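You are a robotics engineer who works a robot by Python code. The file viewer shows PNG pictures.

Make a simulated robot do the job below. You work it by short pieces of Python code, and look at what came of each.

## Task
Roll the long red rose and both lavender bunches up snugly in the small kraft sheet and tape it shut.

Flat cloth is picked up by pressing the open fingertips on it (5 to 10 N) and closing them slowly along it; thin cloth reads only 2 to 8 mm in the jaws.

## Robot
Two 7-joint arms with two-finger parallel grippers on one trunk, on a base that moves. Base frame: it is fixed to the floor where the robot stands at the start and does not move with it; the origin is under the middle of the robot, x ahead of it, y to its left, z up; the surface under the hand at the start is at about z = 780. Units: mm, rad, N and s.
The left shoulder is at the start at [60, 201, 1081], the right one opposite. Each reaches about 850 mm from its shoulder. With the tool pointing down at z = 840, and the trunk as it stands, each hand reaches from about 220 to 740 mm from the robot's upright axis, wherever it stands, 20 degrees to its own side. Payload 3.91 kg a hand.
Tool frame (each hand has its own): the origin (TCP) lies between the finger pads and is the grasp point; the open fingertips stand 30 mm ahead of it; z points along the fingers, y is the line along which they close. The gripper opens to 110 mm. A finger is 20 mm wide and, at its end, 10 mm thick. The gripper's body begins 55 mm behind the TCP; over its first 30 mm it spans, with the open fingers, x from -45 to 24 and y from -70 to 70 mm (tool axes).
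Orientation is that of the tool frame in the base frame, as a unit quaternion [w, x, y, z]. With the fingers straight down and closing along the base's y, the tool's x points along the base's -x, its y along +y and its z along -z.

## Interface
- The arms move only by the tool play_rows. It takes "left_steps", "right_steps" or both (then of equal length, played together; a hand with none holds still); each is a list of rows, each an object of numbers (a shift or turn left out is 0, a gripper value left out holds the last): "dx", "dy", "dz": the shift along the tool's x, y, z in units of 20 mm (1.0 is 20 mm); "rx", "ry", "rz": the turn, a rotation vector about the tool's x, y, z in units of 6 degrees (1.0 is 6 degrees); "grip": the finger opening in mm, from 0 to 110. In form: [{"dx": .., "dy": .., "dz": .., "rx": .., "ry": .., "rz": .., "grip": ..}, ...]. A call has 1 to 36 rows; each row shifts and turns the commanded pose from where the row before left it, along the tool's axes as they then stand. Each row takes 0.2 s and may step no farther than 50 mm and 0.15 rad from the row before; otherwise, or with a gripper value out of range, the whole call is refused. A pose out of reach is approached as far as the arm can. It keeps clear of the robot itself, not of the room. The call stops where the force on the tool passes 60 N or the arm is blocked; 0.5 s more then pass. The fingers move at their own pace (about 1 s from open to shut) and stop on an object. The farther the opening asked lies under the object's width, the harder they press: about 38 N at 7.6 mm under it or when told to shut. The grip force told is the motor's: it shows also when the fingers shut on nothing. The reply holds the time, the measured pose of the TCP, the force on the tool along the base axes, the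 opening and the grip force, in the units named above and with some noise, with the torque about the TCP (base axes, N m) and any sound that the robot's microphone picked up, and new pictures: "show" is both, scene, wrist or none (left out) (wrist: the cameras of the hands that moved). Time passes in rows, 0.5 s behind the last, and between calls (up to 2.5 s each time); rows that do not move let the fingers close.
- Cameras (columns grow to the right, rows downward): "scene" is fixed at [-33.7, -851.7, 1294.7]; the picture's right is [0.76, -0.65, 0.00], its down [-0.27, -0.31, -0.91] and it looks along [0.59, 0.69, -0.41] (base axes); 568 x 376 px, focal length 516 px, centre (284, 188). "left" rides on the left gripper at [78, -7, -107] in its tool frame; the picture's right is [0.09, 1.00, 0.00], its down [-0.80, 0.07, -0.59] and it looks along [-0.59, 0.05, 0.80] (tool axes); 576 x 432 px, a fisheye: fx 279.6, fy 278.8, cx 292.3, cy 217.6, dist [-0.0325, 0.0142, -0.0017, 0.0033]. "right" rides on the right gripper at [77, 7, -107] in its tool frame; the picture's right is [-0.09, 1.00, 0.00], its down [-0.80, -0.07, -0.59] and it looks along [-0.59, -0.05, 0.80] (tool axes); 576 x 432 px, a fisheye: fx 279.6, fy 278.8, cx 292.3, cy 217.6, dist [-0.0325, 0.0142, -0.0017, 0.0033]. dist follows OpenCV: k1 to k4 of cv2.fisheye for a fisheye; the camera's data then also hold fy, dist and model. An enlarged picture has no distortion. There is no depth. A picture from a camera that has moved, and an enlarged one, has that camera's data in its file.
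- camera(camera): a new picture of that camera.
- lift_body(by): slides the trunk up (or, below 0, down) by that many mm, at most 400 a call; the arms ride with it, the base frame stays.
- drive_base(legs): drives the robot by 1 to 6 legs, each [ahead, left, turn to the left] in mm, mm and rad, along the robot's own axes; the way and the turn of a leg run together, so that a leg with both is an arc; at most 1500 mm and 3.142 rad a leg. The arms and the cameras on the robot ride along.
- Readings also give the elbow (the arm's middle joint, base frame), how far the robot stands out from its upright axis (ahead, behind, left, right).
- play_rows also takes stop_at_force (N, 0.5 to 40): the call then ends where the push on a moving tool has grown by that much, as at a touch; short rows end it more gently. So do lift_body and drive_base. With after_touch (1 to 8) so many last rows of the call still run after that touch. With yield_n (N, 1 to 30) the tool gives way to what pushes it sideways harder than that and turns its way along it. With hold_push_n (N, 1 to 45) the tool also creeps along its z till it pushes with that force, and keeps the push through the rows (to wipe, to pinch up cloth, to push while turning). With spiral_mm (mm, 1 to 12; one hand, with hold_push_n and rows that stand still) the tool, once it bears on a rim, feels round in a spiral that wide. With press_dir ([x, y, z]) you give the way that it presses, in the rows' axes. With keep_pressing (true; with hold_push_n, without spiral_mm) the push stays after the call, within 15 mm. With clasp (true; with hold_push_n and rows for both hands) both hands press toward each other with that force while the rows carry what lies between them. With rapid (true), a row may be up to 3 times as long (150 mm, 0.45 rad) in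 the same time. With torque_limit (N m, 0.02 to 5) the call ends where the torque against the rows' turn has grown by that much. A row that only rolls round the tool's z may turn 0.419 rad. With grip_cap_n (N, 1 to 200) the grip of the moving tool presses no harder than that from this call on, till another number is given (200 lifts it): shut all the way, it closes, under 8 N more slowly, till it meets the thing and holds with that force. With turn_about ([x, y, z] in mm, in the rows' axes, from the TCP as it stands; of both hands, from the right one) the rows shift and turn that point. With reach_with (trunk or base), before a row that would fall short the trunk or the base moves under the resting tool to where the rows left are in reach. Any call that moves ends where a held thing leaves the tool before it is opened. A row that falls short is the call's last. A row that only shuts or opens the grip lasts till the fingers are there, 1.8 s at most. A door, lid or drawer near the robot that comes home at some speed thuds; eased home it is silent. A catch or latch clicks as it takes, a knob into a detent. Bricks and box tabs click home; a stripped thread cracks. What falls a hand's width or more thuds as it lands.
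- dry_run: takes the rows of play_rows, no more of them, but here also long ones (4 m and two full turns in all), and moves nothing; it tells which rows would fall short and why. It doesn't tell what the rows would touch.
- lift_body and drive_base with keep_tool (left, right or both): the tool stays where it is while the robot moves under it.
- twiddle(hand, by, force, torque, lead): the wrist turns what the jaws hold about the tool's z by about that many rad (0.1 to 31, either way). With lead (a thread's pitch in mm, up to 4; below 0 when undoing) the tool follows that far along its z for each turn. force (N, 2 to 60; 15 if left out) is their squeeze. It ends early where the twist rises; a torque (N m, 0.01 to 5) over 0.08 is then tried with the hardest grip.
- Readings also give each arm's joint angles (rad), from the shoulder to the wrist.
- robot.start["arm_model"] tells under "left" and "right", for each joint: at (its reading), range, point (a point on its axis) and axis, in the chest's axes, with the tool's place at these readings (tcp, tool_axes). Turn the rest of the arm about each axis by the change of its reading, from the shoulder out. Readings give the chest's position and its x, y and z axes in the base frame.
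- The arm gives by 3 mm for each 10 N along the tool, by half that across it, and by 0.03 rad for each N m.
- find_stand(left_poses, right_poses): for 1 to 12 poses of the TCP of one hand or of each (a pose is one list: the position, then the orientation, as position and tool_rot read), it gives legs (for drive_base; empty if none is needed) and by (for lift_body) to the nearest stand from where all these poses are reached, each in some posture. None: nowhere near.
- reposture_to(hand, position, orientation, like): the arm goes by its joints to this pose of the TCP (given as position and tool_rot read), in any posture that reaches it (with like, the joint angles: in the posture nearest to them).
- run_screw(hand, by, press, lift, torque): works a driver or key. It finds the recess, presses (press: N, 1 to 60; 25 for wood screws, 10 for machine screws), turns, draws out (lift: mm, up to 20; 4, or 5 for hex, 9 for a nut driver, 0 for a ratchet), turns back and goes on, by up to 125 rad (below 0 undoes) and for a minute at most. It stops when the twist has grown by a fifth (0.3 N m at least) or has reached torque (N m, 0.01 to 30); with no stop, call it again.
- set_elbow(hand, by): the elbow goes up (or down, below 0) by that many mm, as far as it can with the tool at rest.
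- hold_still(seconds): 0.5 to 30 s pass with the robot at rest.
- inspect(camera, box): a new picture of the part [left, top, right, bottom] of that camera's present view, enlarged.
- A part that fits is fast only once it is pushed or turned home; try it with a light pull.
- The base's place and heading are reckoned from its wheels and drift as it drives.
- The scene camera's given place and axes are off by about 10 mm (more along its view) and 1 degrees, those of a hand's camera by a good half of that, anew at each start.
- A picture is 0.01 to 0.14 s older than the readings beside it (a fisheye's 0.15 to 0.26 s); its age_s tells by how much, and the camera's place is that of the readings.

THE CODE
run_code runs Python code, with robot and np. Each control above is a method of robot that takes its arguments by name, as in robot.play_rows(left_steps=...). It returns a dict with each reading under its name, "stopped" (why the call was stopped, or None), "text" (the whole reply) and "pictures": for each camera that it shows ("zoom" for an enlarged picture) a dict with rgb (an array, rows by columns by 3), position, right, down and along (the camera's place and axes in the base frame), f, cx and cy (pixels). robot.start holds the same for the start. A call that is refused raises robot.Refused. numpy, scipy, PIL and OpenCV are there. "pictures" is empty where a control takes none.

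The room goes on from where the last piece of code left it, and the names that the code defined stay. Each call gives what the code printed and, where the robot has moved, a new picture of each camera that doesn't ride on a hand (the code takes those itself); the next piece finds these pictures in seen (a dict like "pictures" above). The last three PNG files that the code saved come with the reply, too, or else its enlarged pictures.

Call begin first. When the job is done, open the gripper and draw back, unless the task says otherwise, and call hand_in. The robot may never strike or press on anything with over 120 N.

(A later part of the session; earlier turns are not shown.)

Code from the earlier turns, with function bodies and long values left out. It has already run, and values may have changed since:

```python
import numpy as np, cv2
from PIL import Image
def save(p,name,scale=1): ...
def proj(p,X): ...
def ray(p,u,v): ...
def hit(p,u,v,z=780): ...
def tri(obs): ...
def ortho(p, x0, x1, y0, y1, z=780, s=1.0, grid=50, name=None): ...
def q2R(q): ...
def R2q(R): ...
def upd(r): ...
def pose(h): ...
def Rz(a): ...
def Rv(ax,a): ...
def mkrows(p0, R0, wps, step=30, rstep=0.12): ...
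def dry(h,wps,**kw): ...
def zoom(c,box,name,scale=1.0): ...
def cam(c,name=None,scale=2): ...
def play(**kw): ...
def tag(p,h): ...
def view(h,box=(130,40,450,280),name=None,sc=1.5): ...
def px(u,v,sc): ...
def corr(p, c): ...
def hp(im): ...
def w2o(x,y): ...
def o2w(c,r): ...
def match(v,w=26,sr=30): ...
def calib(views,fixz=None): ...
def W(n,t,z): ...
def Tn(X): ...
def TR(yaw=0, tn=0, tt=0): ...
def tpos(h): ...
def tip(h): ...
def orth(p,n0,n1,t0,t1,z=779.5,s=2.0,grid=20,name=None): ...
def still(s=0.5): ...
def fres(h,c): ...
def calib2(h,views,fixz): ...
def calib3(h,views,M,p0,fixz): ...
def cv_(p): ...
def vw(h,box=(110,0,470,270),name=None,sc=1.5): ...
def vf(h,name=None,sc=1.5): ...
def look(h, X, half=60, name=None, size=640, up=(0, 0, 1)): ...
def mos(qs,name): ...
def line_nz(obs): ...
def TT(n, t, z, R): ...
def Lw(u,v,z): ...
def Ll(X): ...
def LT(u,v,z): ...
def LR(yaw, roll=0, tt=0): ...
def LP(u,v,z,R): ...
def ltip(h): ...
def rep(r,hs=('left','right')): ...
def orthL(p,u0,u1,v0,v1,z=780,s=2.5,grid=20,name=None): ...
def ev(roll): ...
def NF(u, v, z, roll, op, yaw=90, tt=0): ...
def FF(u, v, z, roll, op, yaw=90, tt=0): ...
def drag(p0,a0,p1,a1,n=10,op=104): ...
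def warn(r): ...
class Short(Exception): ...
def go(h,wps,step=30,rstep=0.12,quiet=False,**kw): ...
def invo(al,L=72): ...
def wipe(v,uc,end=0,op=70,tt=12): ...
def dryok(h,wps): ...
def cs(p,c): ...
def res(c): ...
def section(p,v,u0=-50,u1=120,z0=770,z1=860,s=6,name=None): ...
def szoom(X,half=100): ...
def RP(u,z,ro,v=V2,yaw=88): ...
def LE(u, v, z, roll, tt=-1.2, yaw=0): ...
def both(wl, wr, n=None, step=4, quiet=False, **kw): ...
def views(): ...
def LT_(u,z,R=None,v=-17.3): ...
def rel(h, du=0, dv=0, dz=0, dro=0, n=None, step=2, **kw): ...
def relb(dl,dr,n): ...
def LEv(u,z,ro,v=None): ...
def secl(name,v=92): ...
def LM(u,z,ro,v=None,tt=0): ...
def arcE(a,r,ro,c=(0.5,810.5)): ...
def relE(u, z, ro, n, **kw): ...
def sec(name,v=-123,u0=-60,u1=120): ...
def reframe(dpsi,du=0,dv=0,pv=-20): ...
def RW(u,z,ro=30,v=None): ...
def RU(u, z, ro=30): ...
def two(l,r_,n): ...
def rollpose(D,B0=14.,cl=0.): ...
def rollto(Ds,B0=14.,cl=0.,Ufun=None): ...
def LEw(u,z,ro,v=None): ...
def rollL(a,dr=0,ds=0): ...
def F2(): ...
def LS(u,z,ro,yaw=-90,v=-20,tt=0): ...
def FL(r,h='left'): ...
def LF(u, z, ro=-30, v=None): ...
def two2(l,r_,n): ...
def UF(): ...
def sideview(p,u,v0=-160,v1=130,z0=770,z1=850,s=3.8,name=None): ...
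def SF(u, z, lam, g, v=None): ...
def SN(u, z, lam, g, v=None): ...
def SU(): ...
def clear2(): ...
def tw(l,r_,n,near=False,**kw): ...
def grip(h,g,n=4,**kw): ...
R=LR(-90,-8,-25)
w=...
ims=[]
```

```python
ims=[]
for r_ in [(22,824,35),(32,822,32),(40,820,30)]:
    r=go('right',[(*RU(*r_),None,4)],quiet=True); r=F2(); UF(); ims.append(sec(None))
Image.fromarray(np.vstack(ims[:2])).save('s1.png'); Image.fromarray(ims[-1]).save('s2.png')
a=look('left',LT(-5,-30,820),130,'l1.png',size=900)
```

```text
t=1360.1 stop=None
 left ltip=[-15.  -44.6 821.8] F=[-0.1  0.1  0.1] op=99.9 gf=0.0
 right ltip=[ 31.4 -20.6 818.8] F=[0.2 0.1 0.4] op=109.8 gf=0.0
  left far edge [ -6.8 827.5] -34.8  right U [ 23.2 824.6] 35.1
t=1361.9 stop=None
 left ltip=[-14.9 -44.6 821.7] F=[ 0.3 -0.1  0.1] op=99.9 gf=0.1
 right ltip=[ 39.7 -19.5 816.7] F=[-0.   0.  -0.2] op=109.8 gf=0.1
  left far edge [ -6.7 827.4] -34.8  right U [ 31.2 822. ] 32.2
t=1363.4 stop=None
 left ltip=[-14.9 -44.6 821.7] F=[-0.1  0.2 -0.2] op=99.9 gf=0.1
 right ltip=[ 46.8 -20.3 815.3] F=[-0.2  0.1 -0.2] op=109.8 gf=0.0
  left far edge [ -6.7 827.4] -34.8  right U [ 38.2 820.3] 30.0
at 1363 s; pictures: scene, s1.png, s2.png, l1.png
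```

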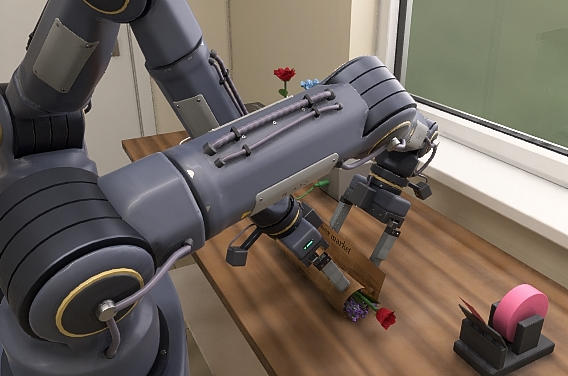

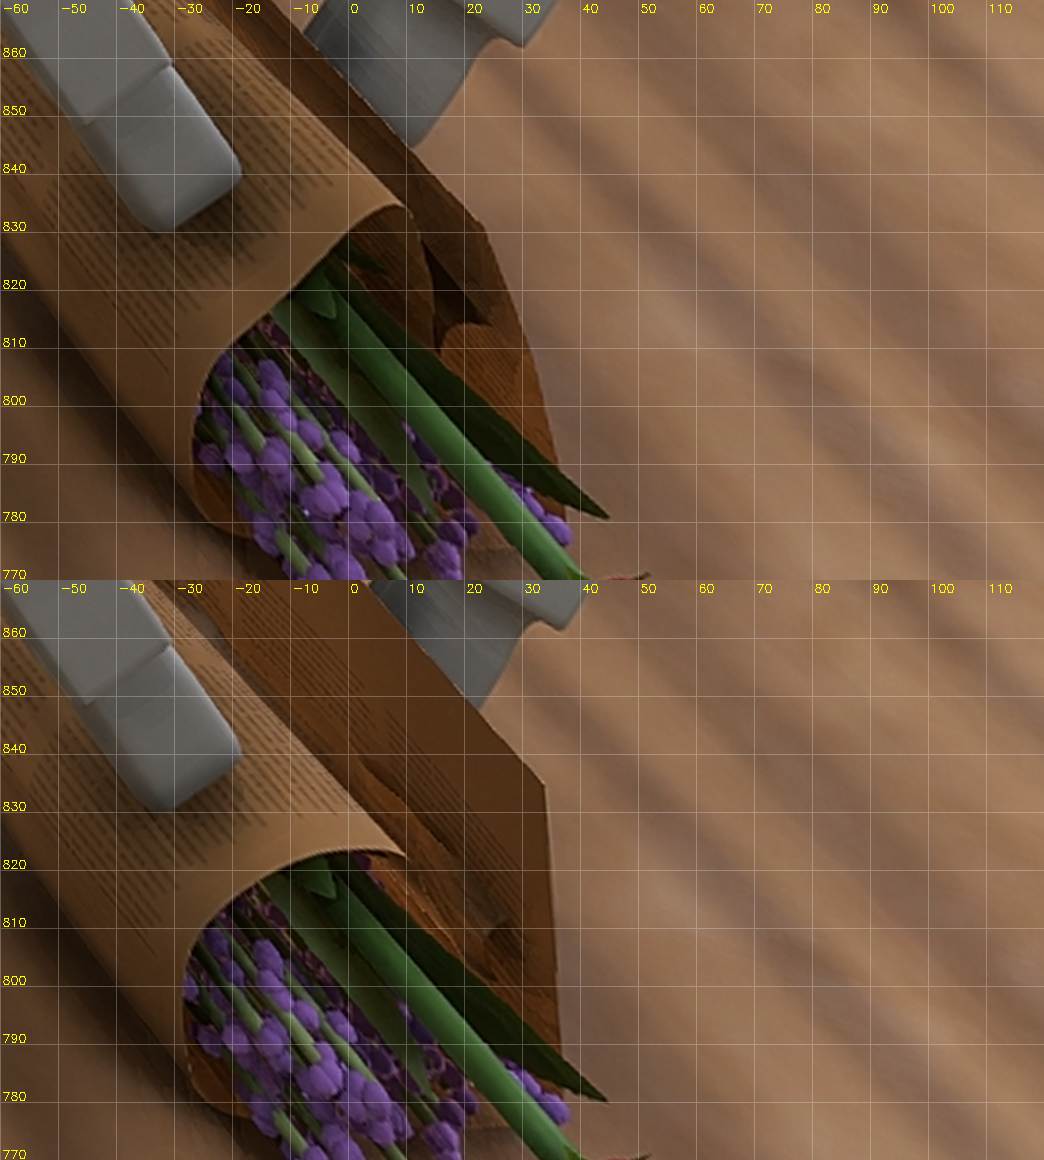

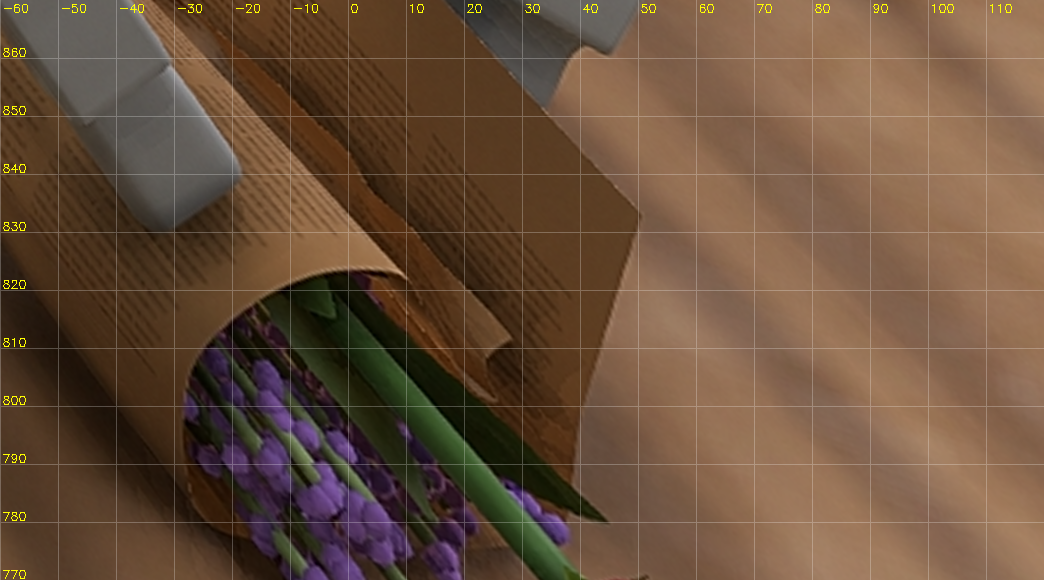

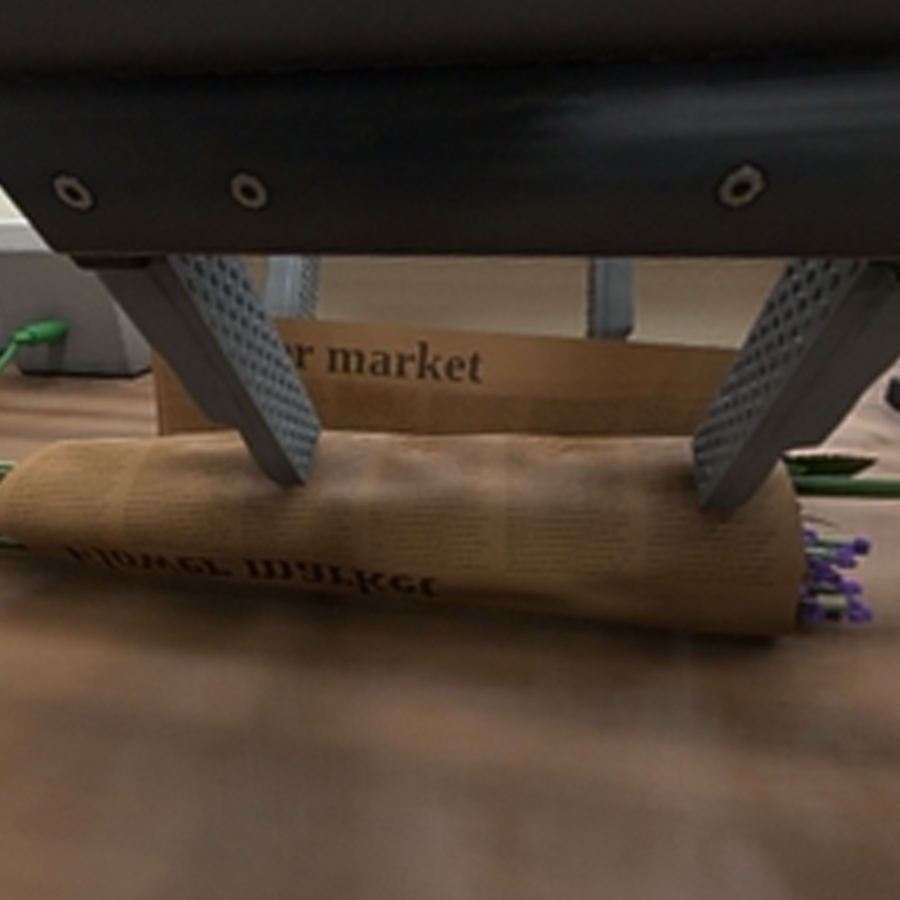

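```python
VS=-64; VR=-64
w=[(*RU(60,812,24),None,4),(*RU(75,795,20),76,5)]
if dryok('right',w): go('right',w,quiet=True)
w0=[(*LF(-16,840,-34),100,3),(*LF(-25,862,-28),80,4),(*LS(-25,875,-26,-45,v=-60),70,7),(*SF(12,868,26,62),8),(*SF(16,838,30,62),5)]
if dryok('left',w0): go('left',w0,quiet=True)
F2(); SU(); print(clear2())
ims=[]
r=go('left',[(*SN(-33,790,34,62),5)],quiet=True,stop_at_force=1.5); F2(); SU(); ims.append(sec(None))
go('left',[(*SN(-27,787.8,35,52),1),(*SN(-27,787.8,35,52),3)],quiet=True,grip_cap_n=8); F2(); SU(); ims.append(sec(None))
Image.fromarray(np.vstack(ims[:2])).save('s1.png')
a=look('left',LT(5,-40,805),110,'l1.png',size=900)
```

```text
t=1372.0 stop=None
 left ltip=[-10.  -64.9 823.9] F=[0.1 0.3 0. ] op=62.4 gf=0.2
 right ltip=[ 85.9 -64.1 791.5] F=[ 0.1 -0.   0.1] op=75.9 gf=0.1
  N [-37.  808.2] F [ 16.9 839.6] lam 30.3  right U [ 76.5 794.9] 19.9
48.6
t=1373.9 stop=None
 left ltip=[ -8.9 -62.8 806.3] F=[-0.2 -0.  -0.1] op=62.4 gf=0.0
 right ltip=[ 85.9 -64.2 791.5] F=[-0.2 -0.2  0. ] op=75.9 gf=0.1
  N [-34.9 789. ] F [ 17.1 823.6] lam 33.6  right U [ 76.5 794.9] 19.9
t=1376.0 stop=None
 left ltip=[ -5.5 -65.1 803.1] F=[-0.2  0.2  0.2] op=49.5 gf=0.1
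 right ltip=[ 85.6 -64.4 790.4] F=[ 0.2  0.1 -0.1] op=75.9 gf=0.1
  N [-25.7 788.8] F [ 14.7 817.4] lam 35.3  right U [ 76.2 793.8] 19.9
at 1376 s; pictures: scene, s1.png, l1.png
```

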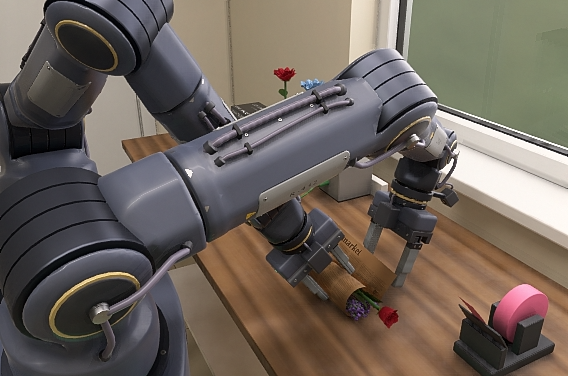

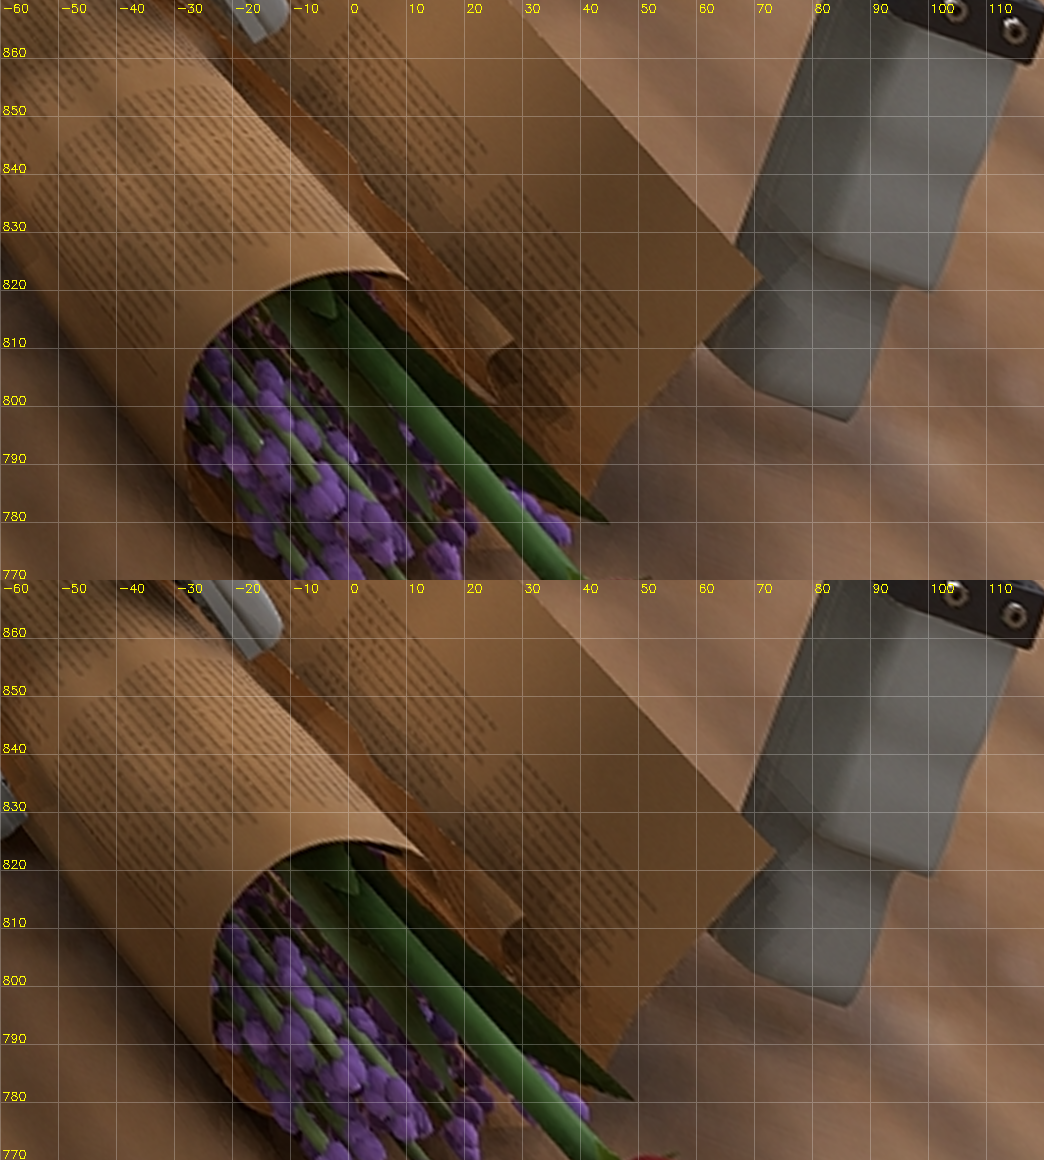

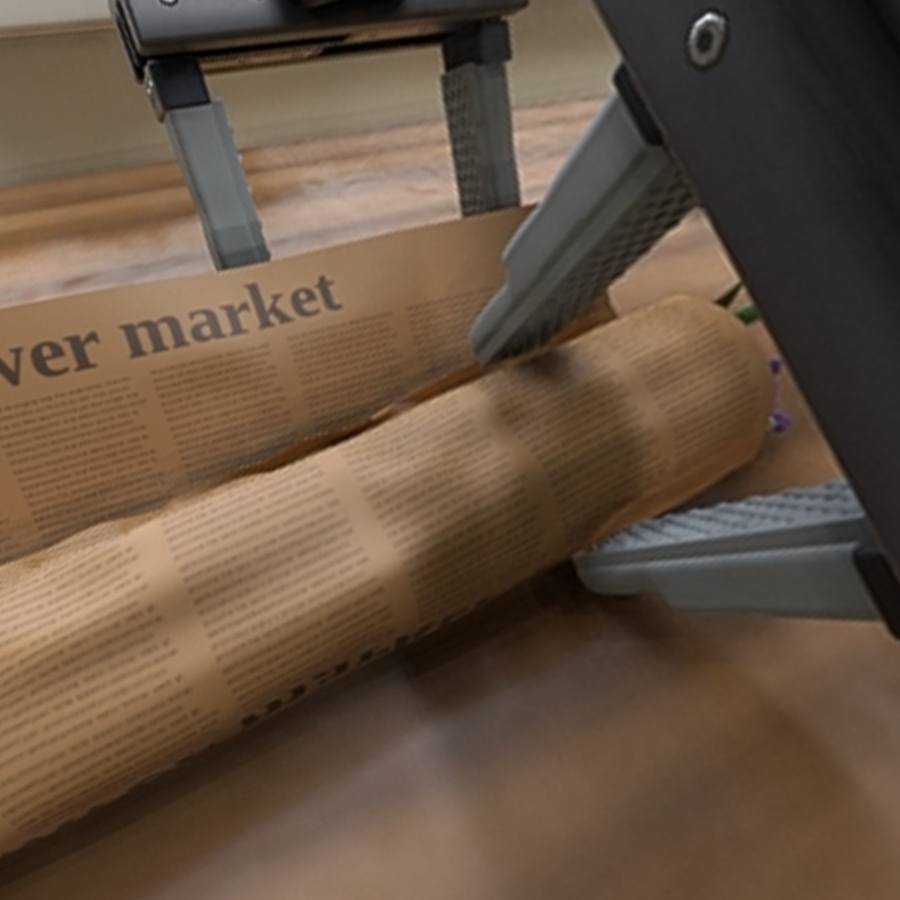

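```python
ims=[]
r=go('left',[(*SN(-23,793,22,50),7)],quiet=True); F2(); SU(); ims.append(sec(None))
p_,R_,_=SN(-21.5,792,23,44.5)
go('left',[(p_,R_,41,2),(p_,R_,41,6)],quiet=True,grip_cap_n=3); F2(); SU(); ims.append(sec(None))
Image.fromarray(np.vstack(ims[:2])).save('s1.png')
a=look('left',LT(5,-40,805),110,'l1.png',size=900)
```

```text
t=1379.0 stop=None
 left ltip=[  1.9 -63.3 802. ] F=[-0.2 -0.1 -0.1] op=49.6 gf=0.1
 right ltip=[ 85.6 -64.2 790.4] F=[ 0.2  0.  -0.2] op=75.9 gf=0.0
  N [-21.1 792.7] F [ 24.8 811.3] lam 22.1  right U [ 76.2 793.8] 19.9
t=1381.3 stop=None
 left ltip=[ -2.3 -64.1 800.9] F=[-0.1 -0.1  0.6] op=40.8 gf=0.4
 right ltip=[ 85.6 -64.2 790.4] F=[-0.  -0.  -0.1] op=75.9 gf=0.1
  N [-21.  792.9] F [ 16.5 808.8] lam 22.9  right U [ 76.2 793.8] 19.9
at 1382 s; pictures: scene, s1.png, l1.png
```

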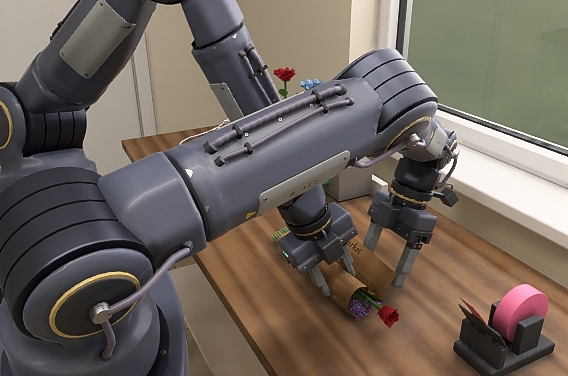

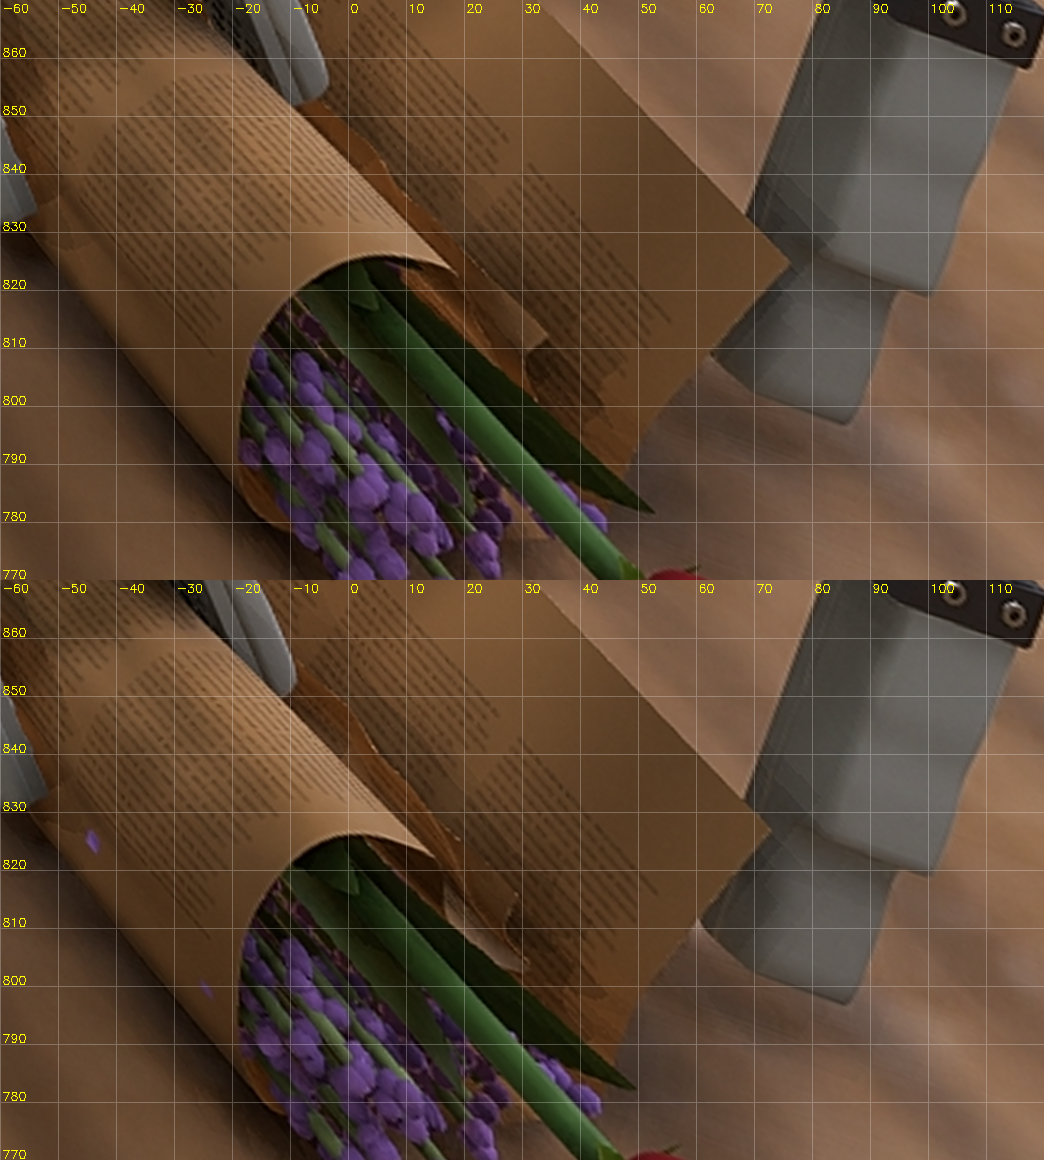

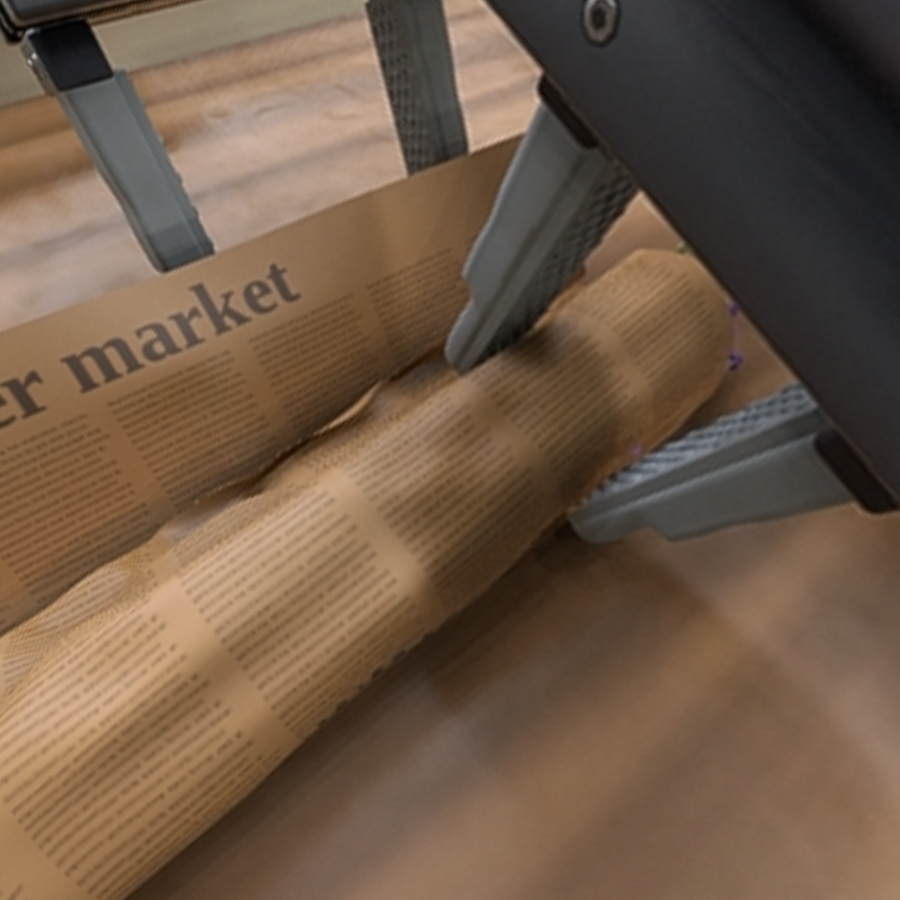

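```python
p_,R_,_=SN(-21,792.9,23,38.5)
go('left',[(p_,R_,37,2),(p_,R_,37,6)],quiet=True,grip_cap_n=3); F2(); SU(); sec('s1.png')
a=look('left',LT(5,-40,805),110,'l1.png',size=900)
```

```text
t=1383.7 stop=None
 left ltip=[ -3.5 -63.6 799.4] F=[-0.  -0.1  0.1] op=37.4 gf=0.3
 right ltip=[ 85.6 -64.3 790.4] F=[ 0.7 -0.2  0.1] op=75.9 gf=0.0
  N [-20.6 792.1] F [ 13.7 806.8] lam 23.3  right U [ 76.2 793.8] 19.9
at 1384 s; pictures: scene, s1.png, l1.png
```

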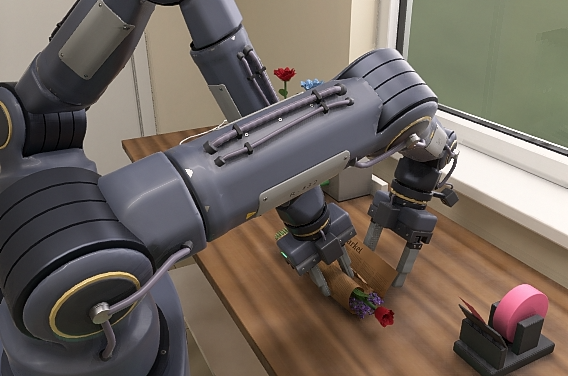

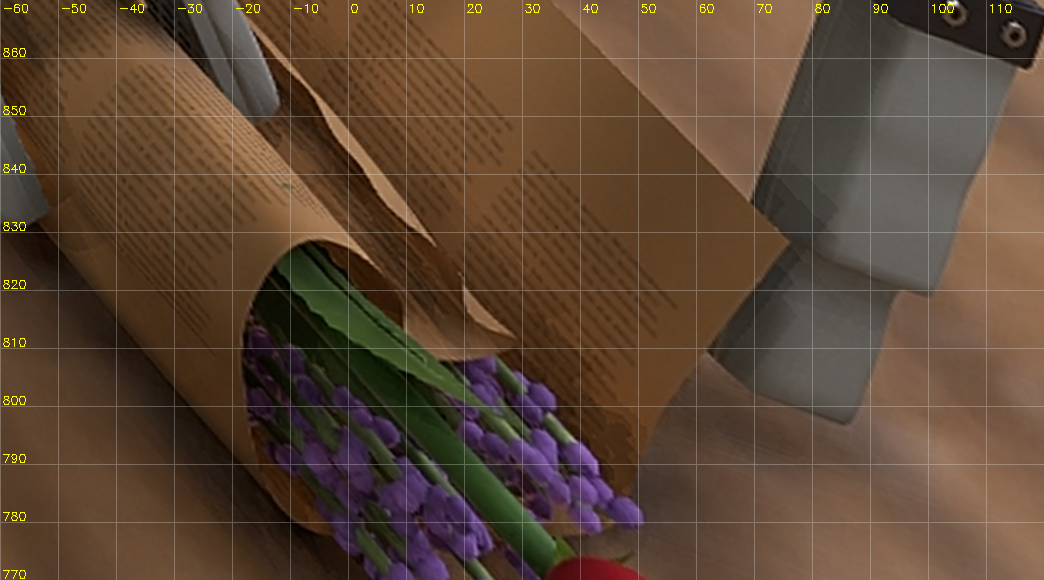

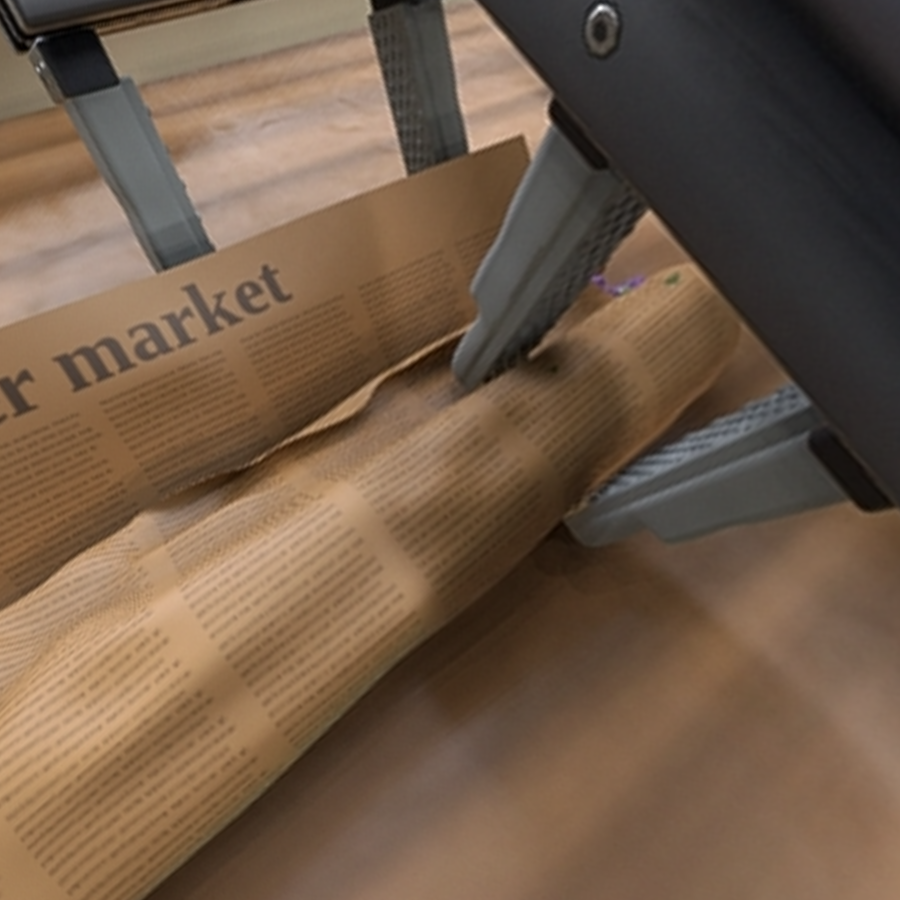

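```python
w=[(*SN(-21,792.5,23,g),1) for g in (41,45,49,53,56,56)]
go('left',w,quiet=True,grip_cap_n=200); F2(); SU(); sec('s1.png')
a=look('left',LT(5,-40,805),110,'l1.png',size=900)
```

```text
t=1385.8 stop=None
 left ltip=[  4.7 -64.3 804.3] F=[-0.2  0.   0.4] op=55.9 gf=0.1
 right ltip=[ 85.6 -64.3 790.4] F=[ 0.   0.  -0.1] op=75.9 gf=0.0
  N [-21.1 793.5] F [ 30.5 815.1] lam 22.7  right U [ 76.2 793.8] 19.9
at 1386 s; pictures: scene, s1.png, l1.png
```

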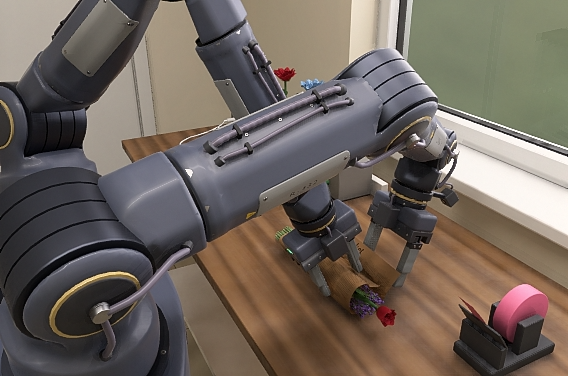

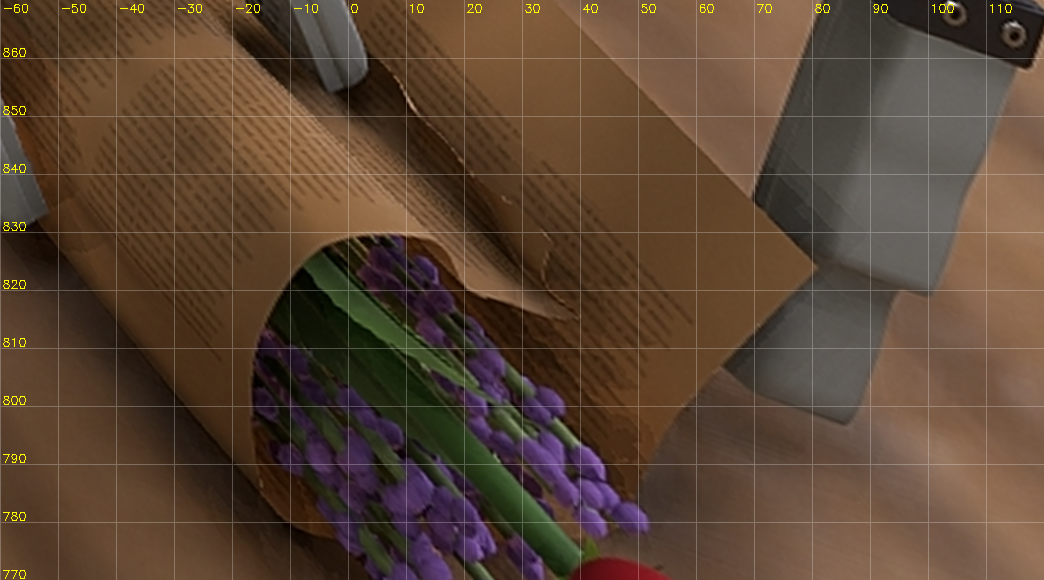

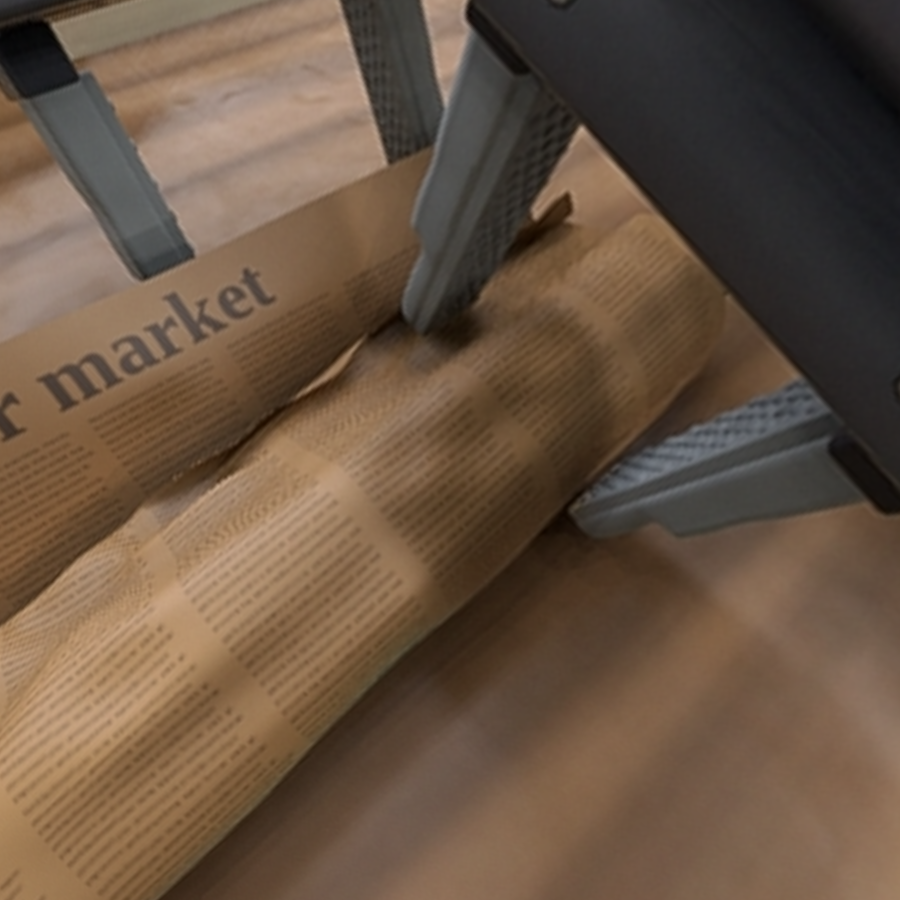

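```python
ims=[]
go('right',[(*RU(92,793,16),76,4)],quiet=True)
go('left',[(*SF(30,826,20,66),3),(*SF(22,840,14,66),4),(*SF(-4,838,10,66),5)],quiet=True)
for p_ in [(-4,828,10,66),(4,826,10,66),(12,824.5,10,66),(20,821,10,66)]:
    r=go('left',[(*SF(*p_),3)],quiet=True,stop_at_force=1.2); st=r['stopped']; r=F2(); SU(); ims.append(sec(None))
    if np.linalg.norm(FL(r))>1.3: print('halt',st); break
Image.fromarray(np.vstack(ims[:2])).save('s1.png'); Image.fromarray(np.vstack(ims[-2:])).save('s2.png')
a=look('left',LT(10,-40,805),110,'l1.png',size=900)
```

```text
t=1391.1 stop=None
 left ltip=[-37.2 -64.5 822.7] F=[ 0.3 -0.2 -0.1] op=65.8 gf=0.1
 right ltip=[101.7 -63.7 790.9] F=[-0.2 -0.3  0.3] op=75.9 gf=0.0
  N [-69.6 817.1] F [ -4.8 828.4] lam 9.9  right U [ 92.1 793.7] 16.2
t=1392.6 stop=None
 left ltip=[-27.6 -63.8 819.1] F=[-0.7  0.  -0.1] op=65.8 gf=0.1
 right ltip=[101.7 -63.7 790.9] F=[-0.1  0.2  0.1] op=75.9 gf=0.1
  N [-60.  813.4] F [  4.8 824.7] lam 10.0  right U [ 92.1 793.7] 16.2
t=1394.3 stop=None
 left ltip=[-19.9 -63.6 819.1] F=[0.3 0.4 0.4] op=65.8 gf=0.0
 right ltip=[101.7 -63.7 790.9] F=[ 0.1  0.1 -0.2] op=75.9 gf=0.0
  N [-52.3 813.5] F [ 12.5 824.7] lam 9.8  right U [ 92.1 793.7] 16.2
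t=1395.9 stop=None
 left ltip=[-13.  -64.5 815.4] F=[-0.3 -0.   0.2] op=65.8 gf=0.0
 right ltip=[101.7 -63.7 790.9] F=[-0.   0.   0.3] op=75.9 gf=0.0
  N [-45.4 809.6] F [ 19.4 821.2] lam 10.2  right U [ 92.1 793.7] 16.2
at 1396 s; pictures: scene, s1.png, s2.png, l1.png
```

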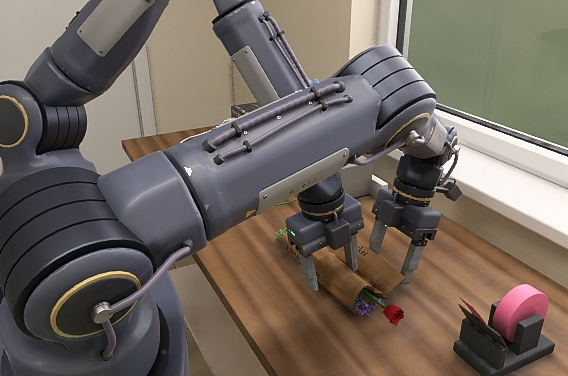

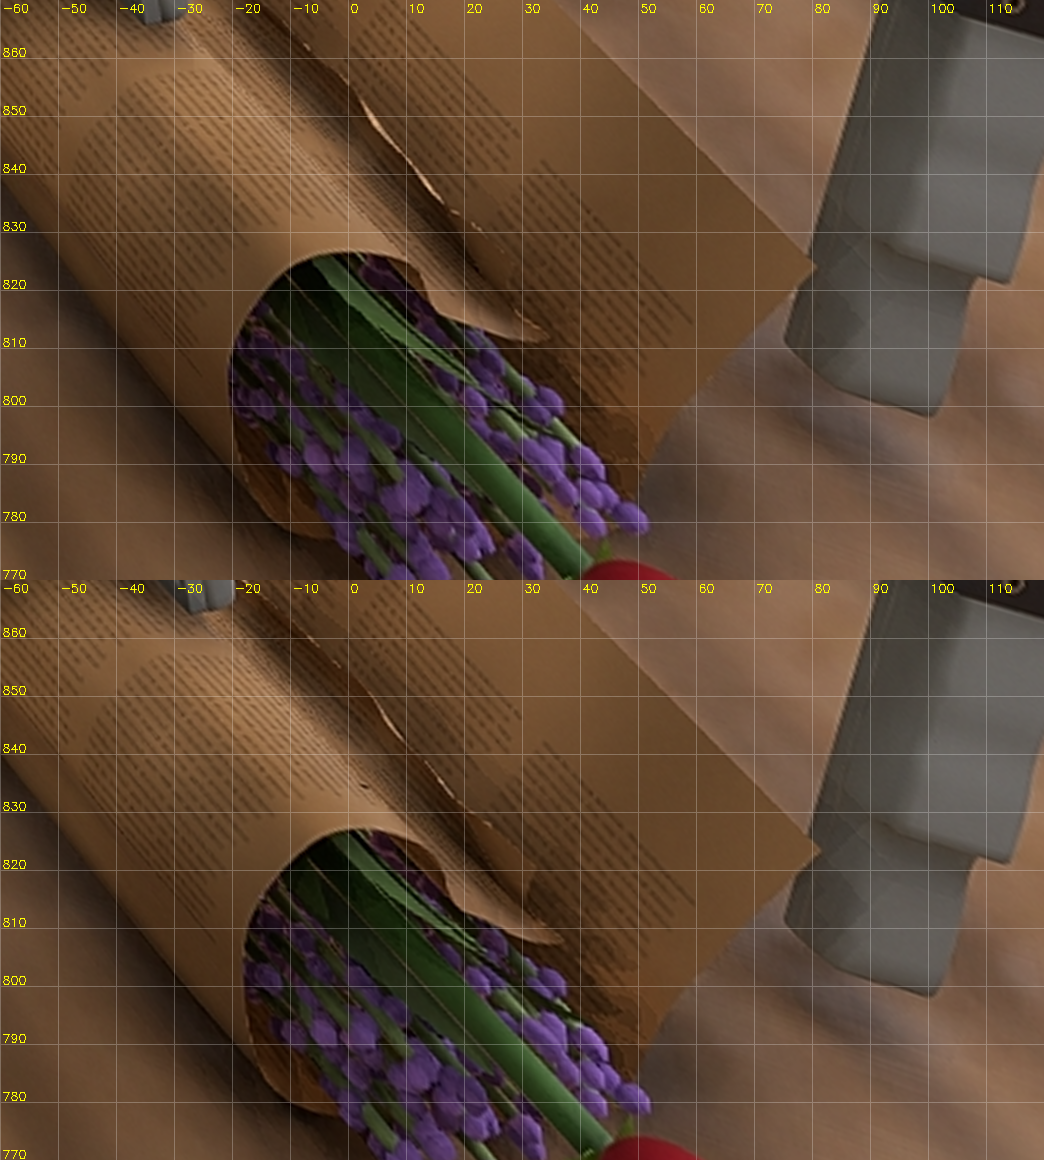

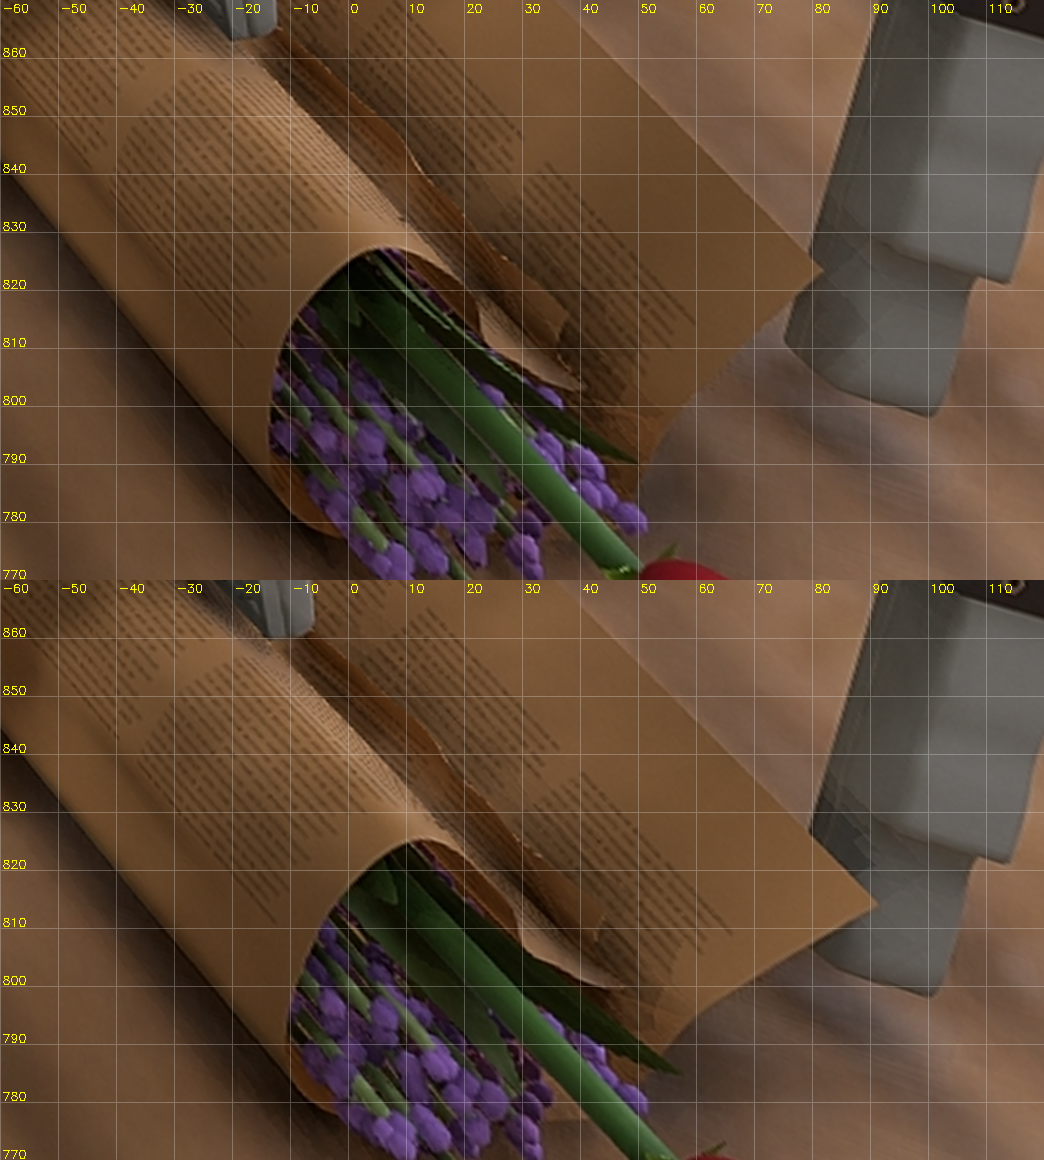

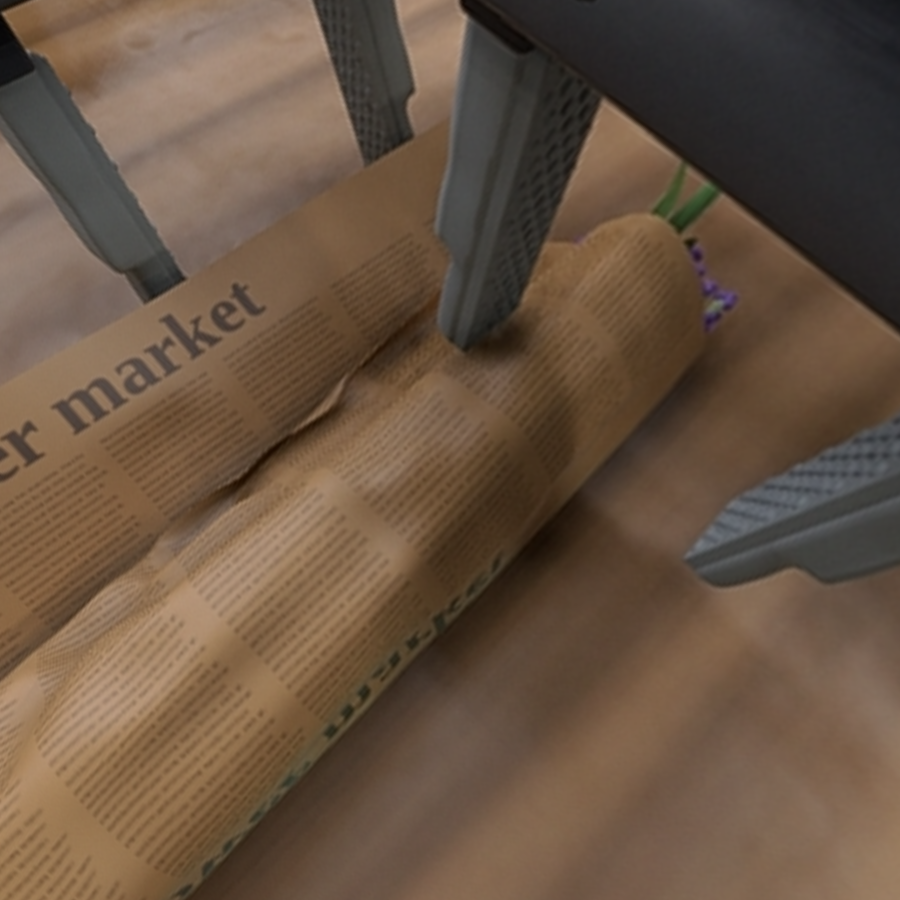

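```python
ims=[]
for p_ in [(27,815,9,66),(33,807.5,8,66),(39,802,8,66),(42,797,8,66),(42,793,7,66)]:
    r=go('left',[(*SF(*p_),3)],quiet=True,stop_at_force=1.5); st=r['stopped']; r=F2(); SU(); ims.append(sec(None))
    if np.linalg.norm(FL(r))>1.3: print('halt',st); break
print(clear2())
Image.fromarray(np.vstack([ims[1],ims[-1]])).save('s1.png')
a=look('left',LT(20,-40,800),110,'l1.png',size=900)
```

```text
t=1397.4 stop=None
 left ltip=[ -5.5 -64.2 810.3] F=[-0.2  0.6  0.3] op=65.8 gf=0.1
 right ltip=[101.7 -63.7 790.9] F=[-0.2 -0.2  0.2] op=75.9 gf=0.1
  N [-37.9 805. ] F [ 27.  815.5] lam 9.2  right U [ 92.1 793.7] 16.2
t=1398.9 stop=None
 left ltip=[  1.4 -64.2 802.5] F=[-0.1 -0.2  0.2] op=65.8 gf=0.2
 right ltip=[101.7 -63.7 790.9] F=[-0.4 -0.1  0. ] op=75.9 gf=0.1
  N [-31.1 797.9] F [ 34.  807.1] lam 8.0  right U [ 92.1 793.7] 16.2
t=1400.4 stop=None
 left ltip=[  5.3 -62.7 795.9] F=[ 0.2 -0.2 -0.2] op=65.8 gf=0.0
 right ltip=[101.7 -63.7 790.9] F=[-0.  -0.1  0.4] op=75.9 gf=0.0
  N [-27.3 791.3] F [ 37.9 800.5] lam 8.0  right U [ 92.1 793.7] 16.2
t=1401.8 stop=None
 left ltip=[  9.1 -63.8 794. ] F=[-0.2 -0.1  0.3] op=65.8 gf=0.0
 right ltip=[101.7 -63.7 790.9] F=[-0.  -0.6 -0.1] op=75.9 gf=0.0
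  N [-23.4 789.4] F [ 41.7 798.6] lam 8.0  right U [ 92.1 793.7] 16.2
t=1403.5 stop=None
 left ltip=[  8.9 -64.4 789.8] F=[0.4 0.2 0.1] op=65.8 gf=0.1
 right ltip=[101.7 -63.7 790.9] F=[-0.  -0.2  0. ] op=75.9 gf=0.0
  N [-23.7 785.8] F [ 41.6 793.8] lam 6.9  right U [ 92.1 793.7] 16.2
9.9
at 1403 s; pictures: scene, s1.png, l1.png
```

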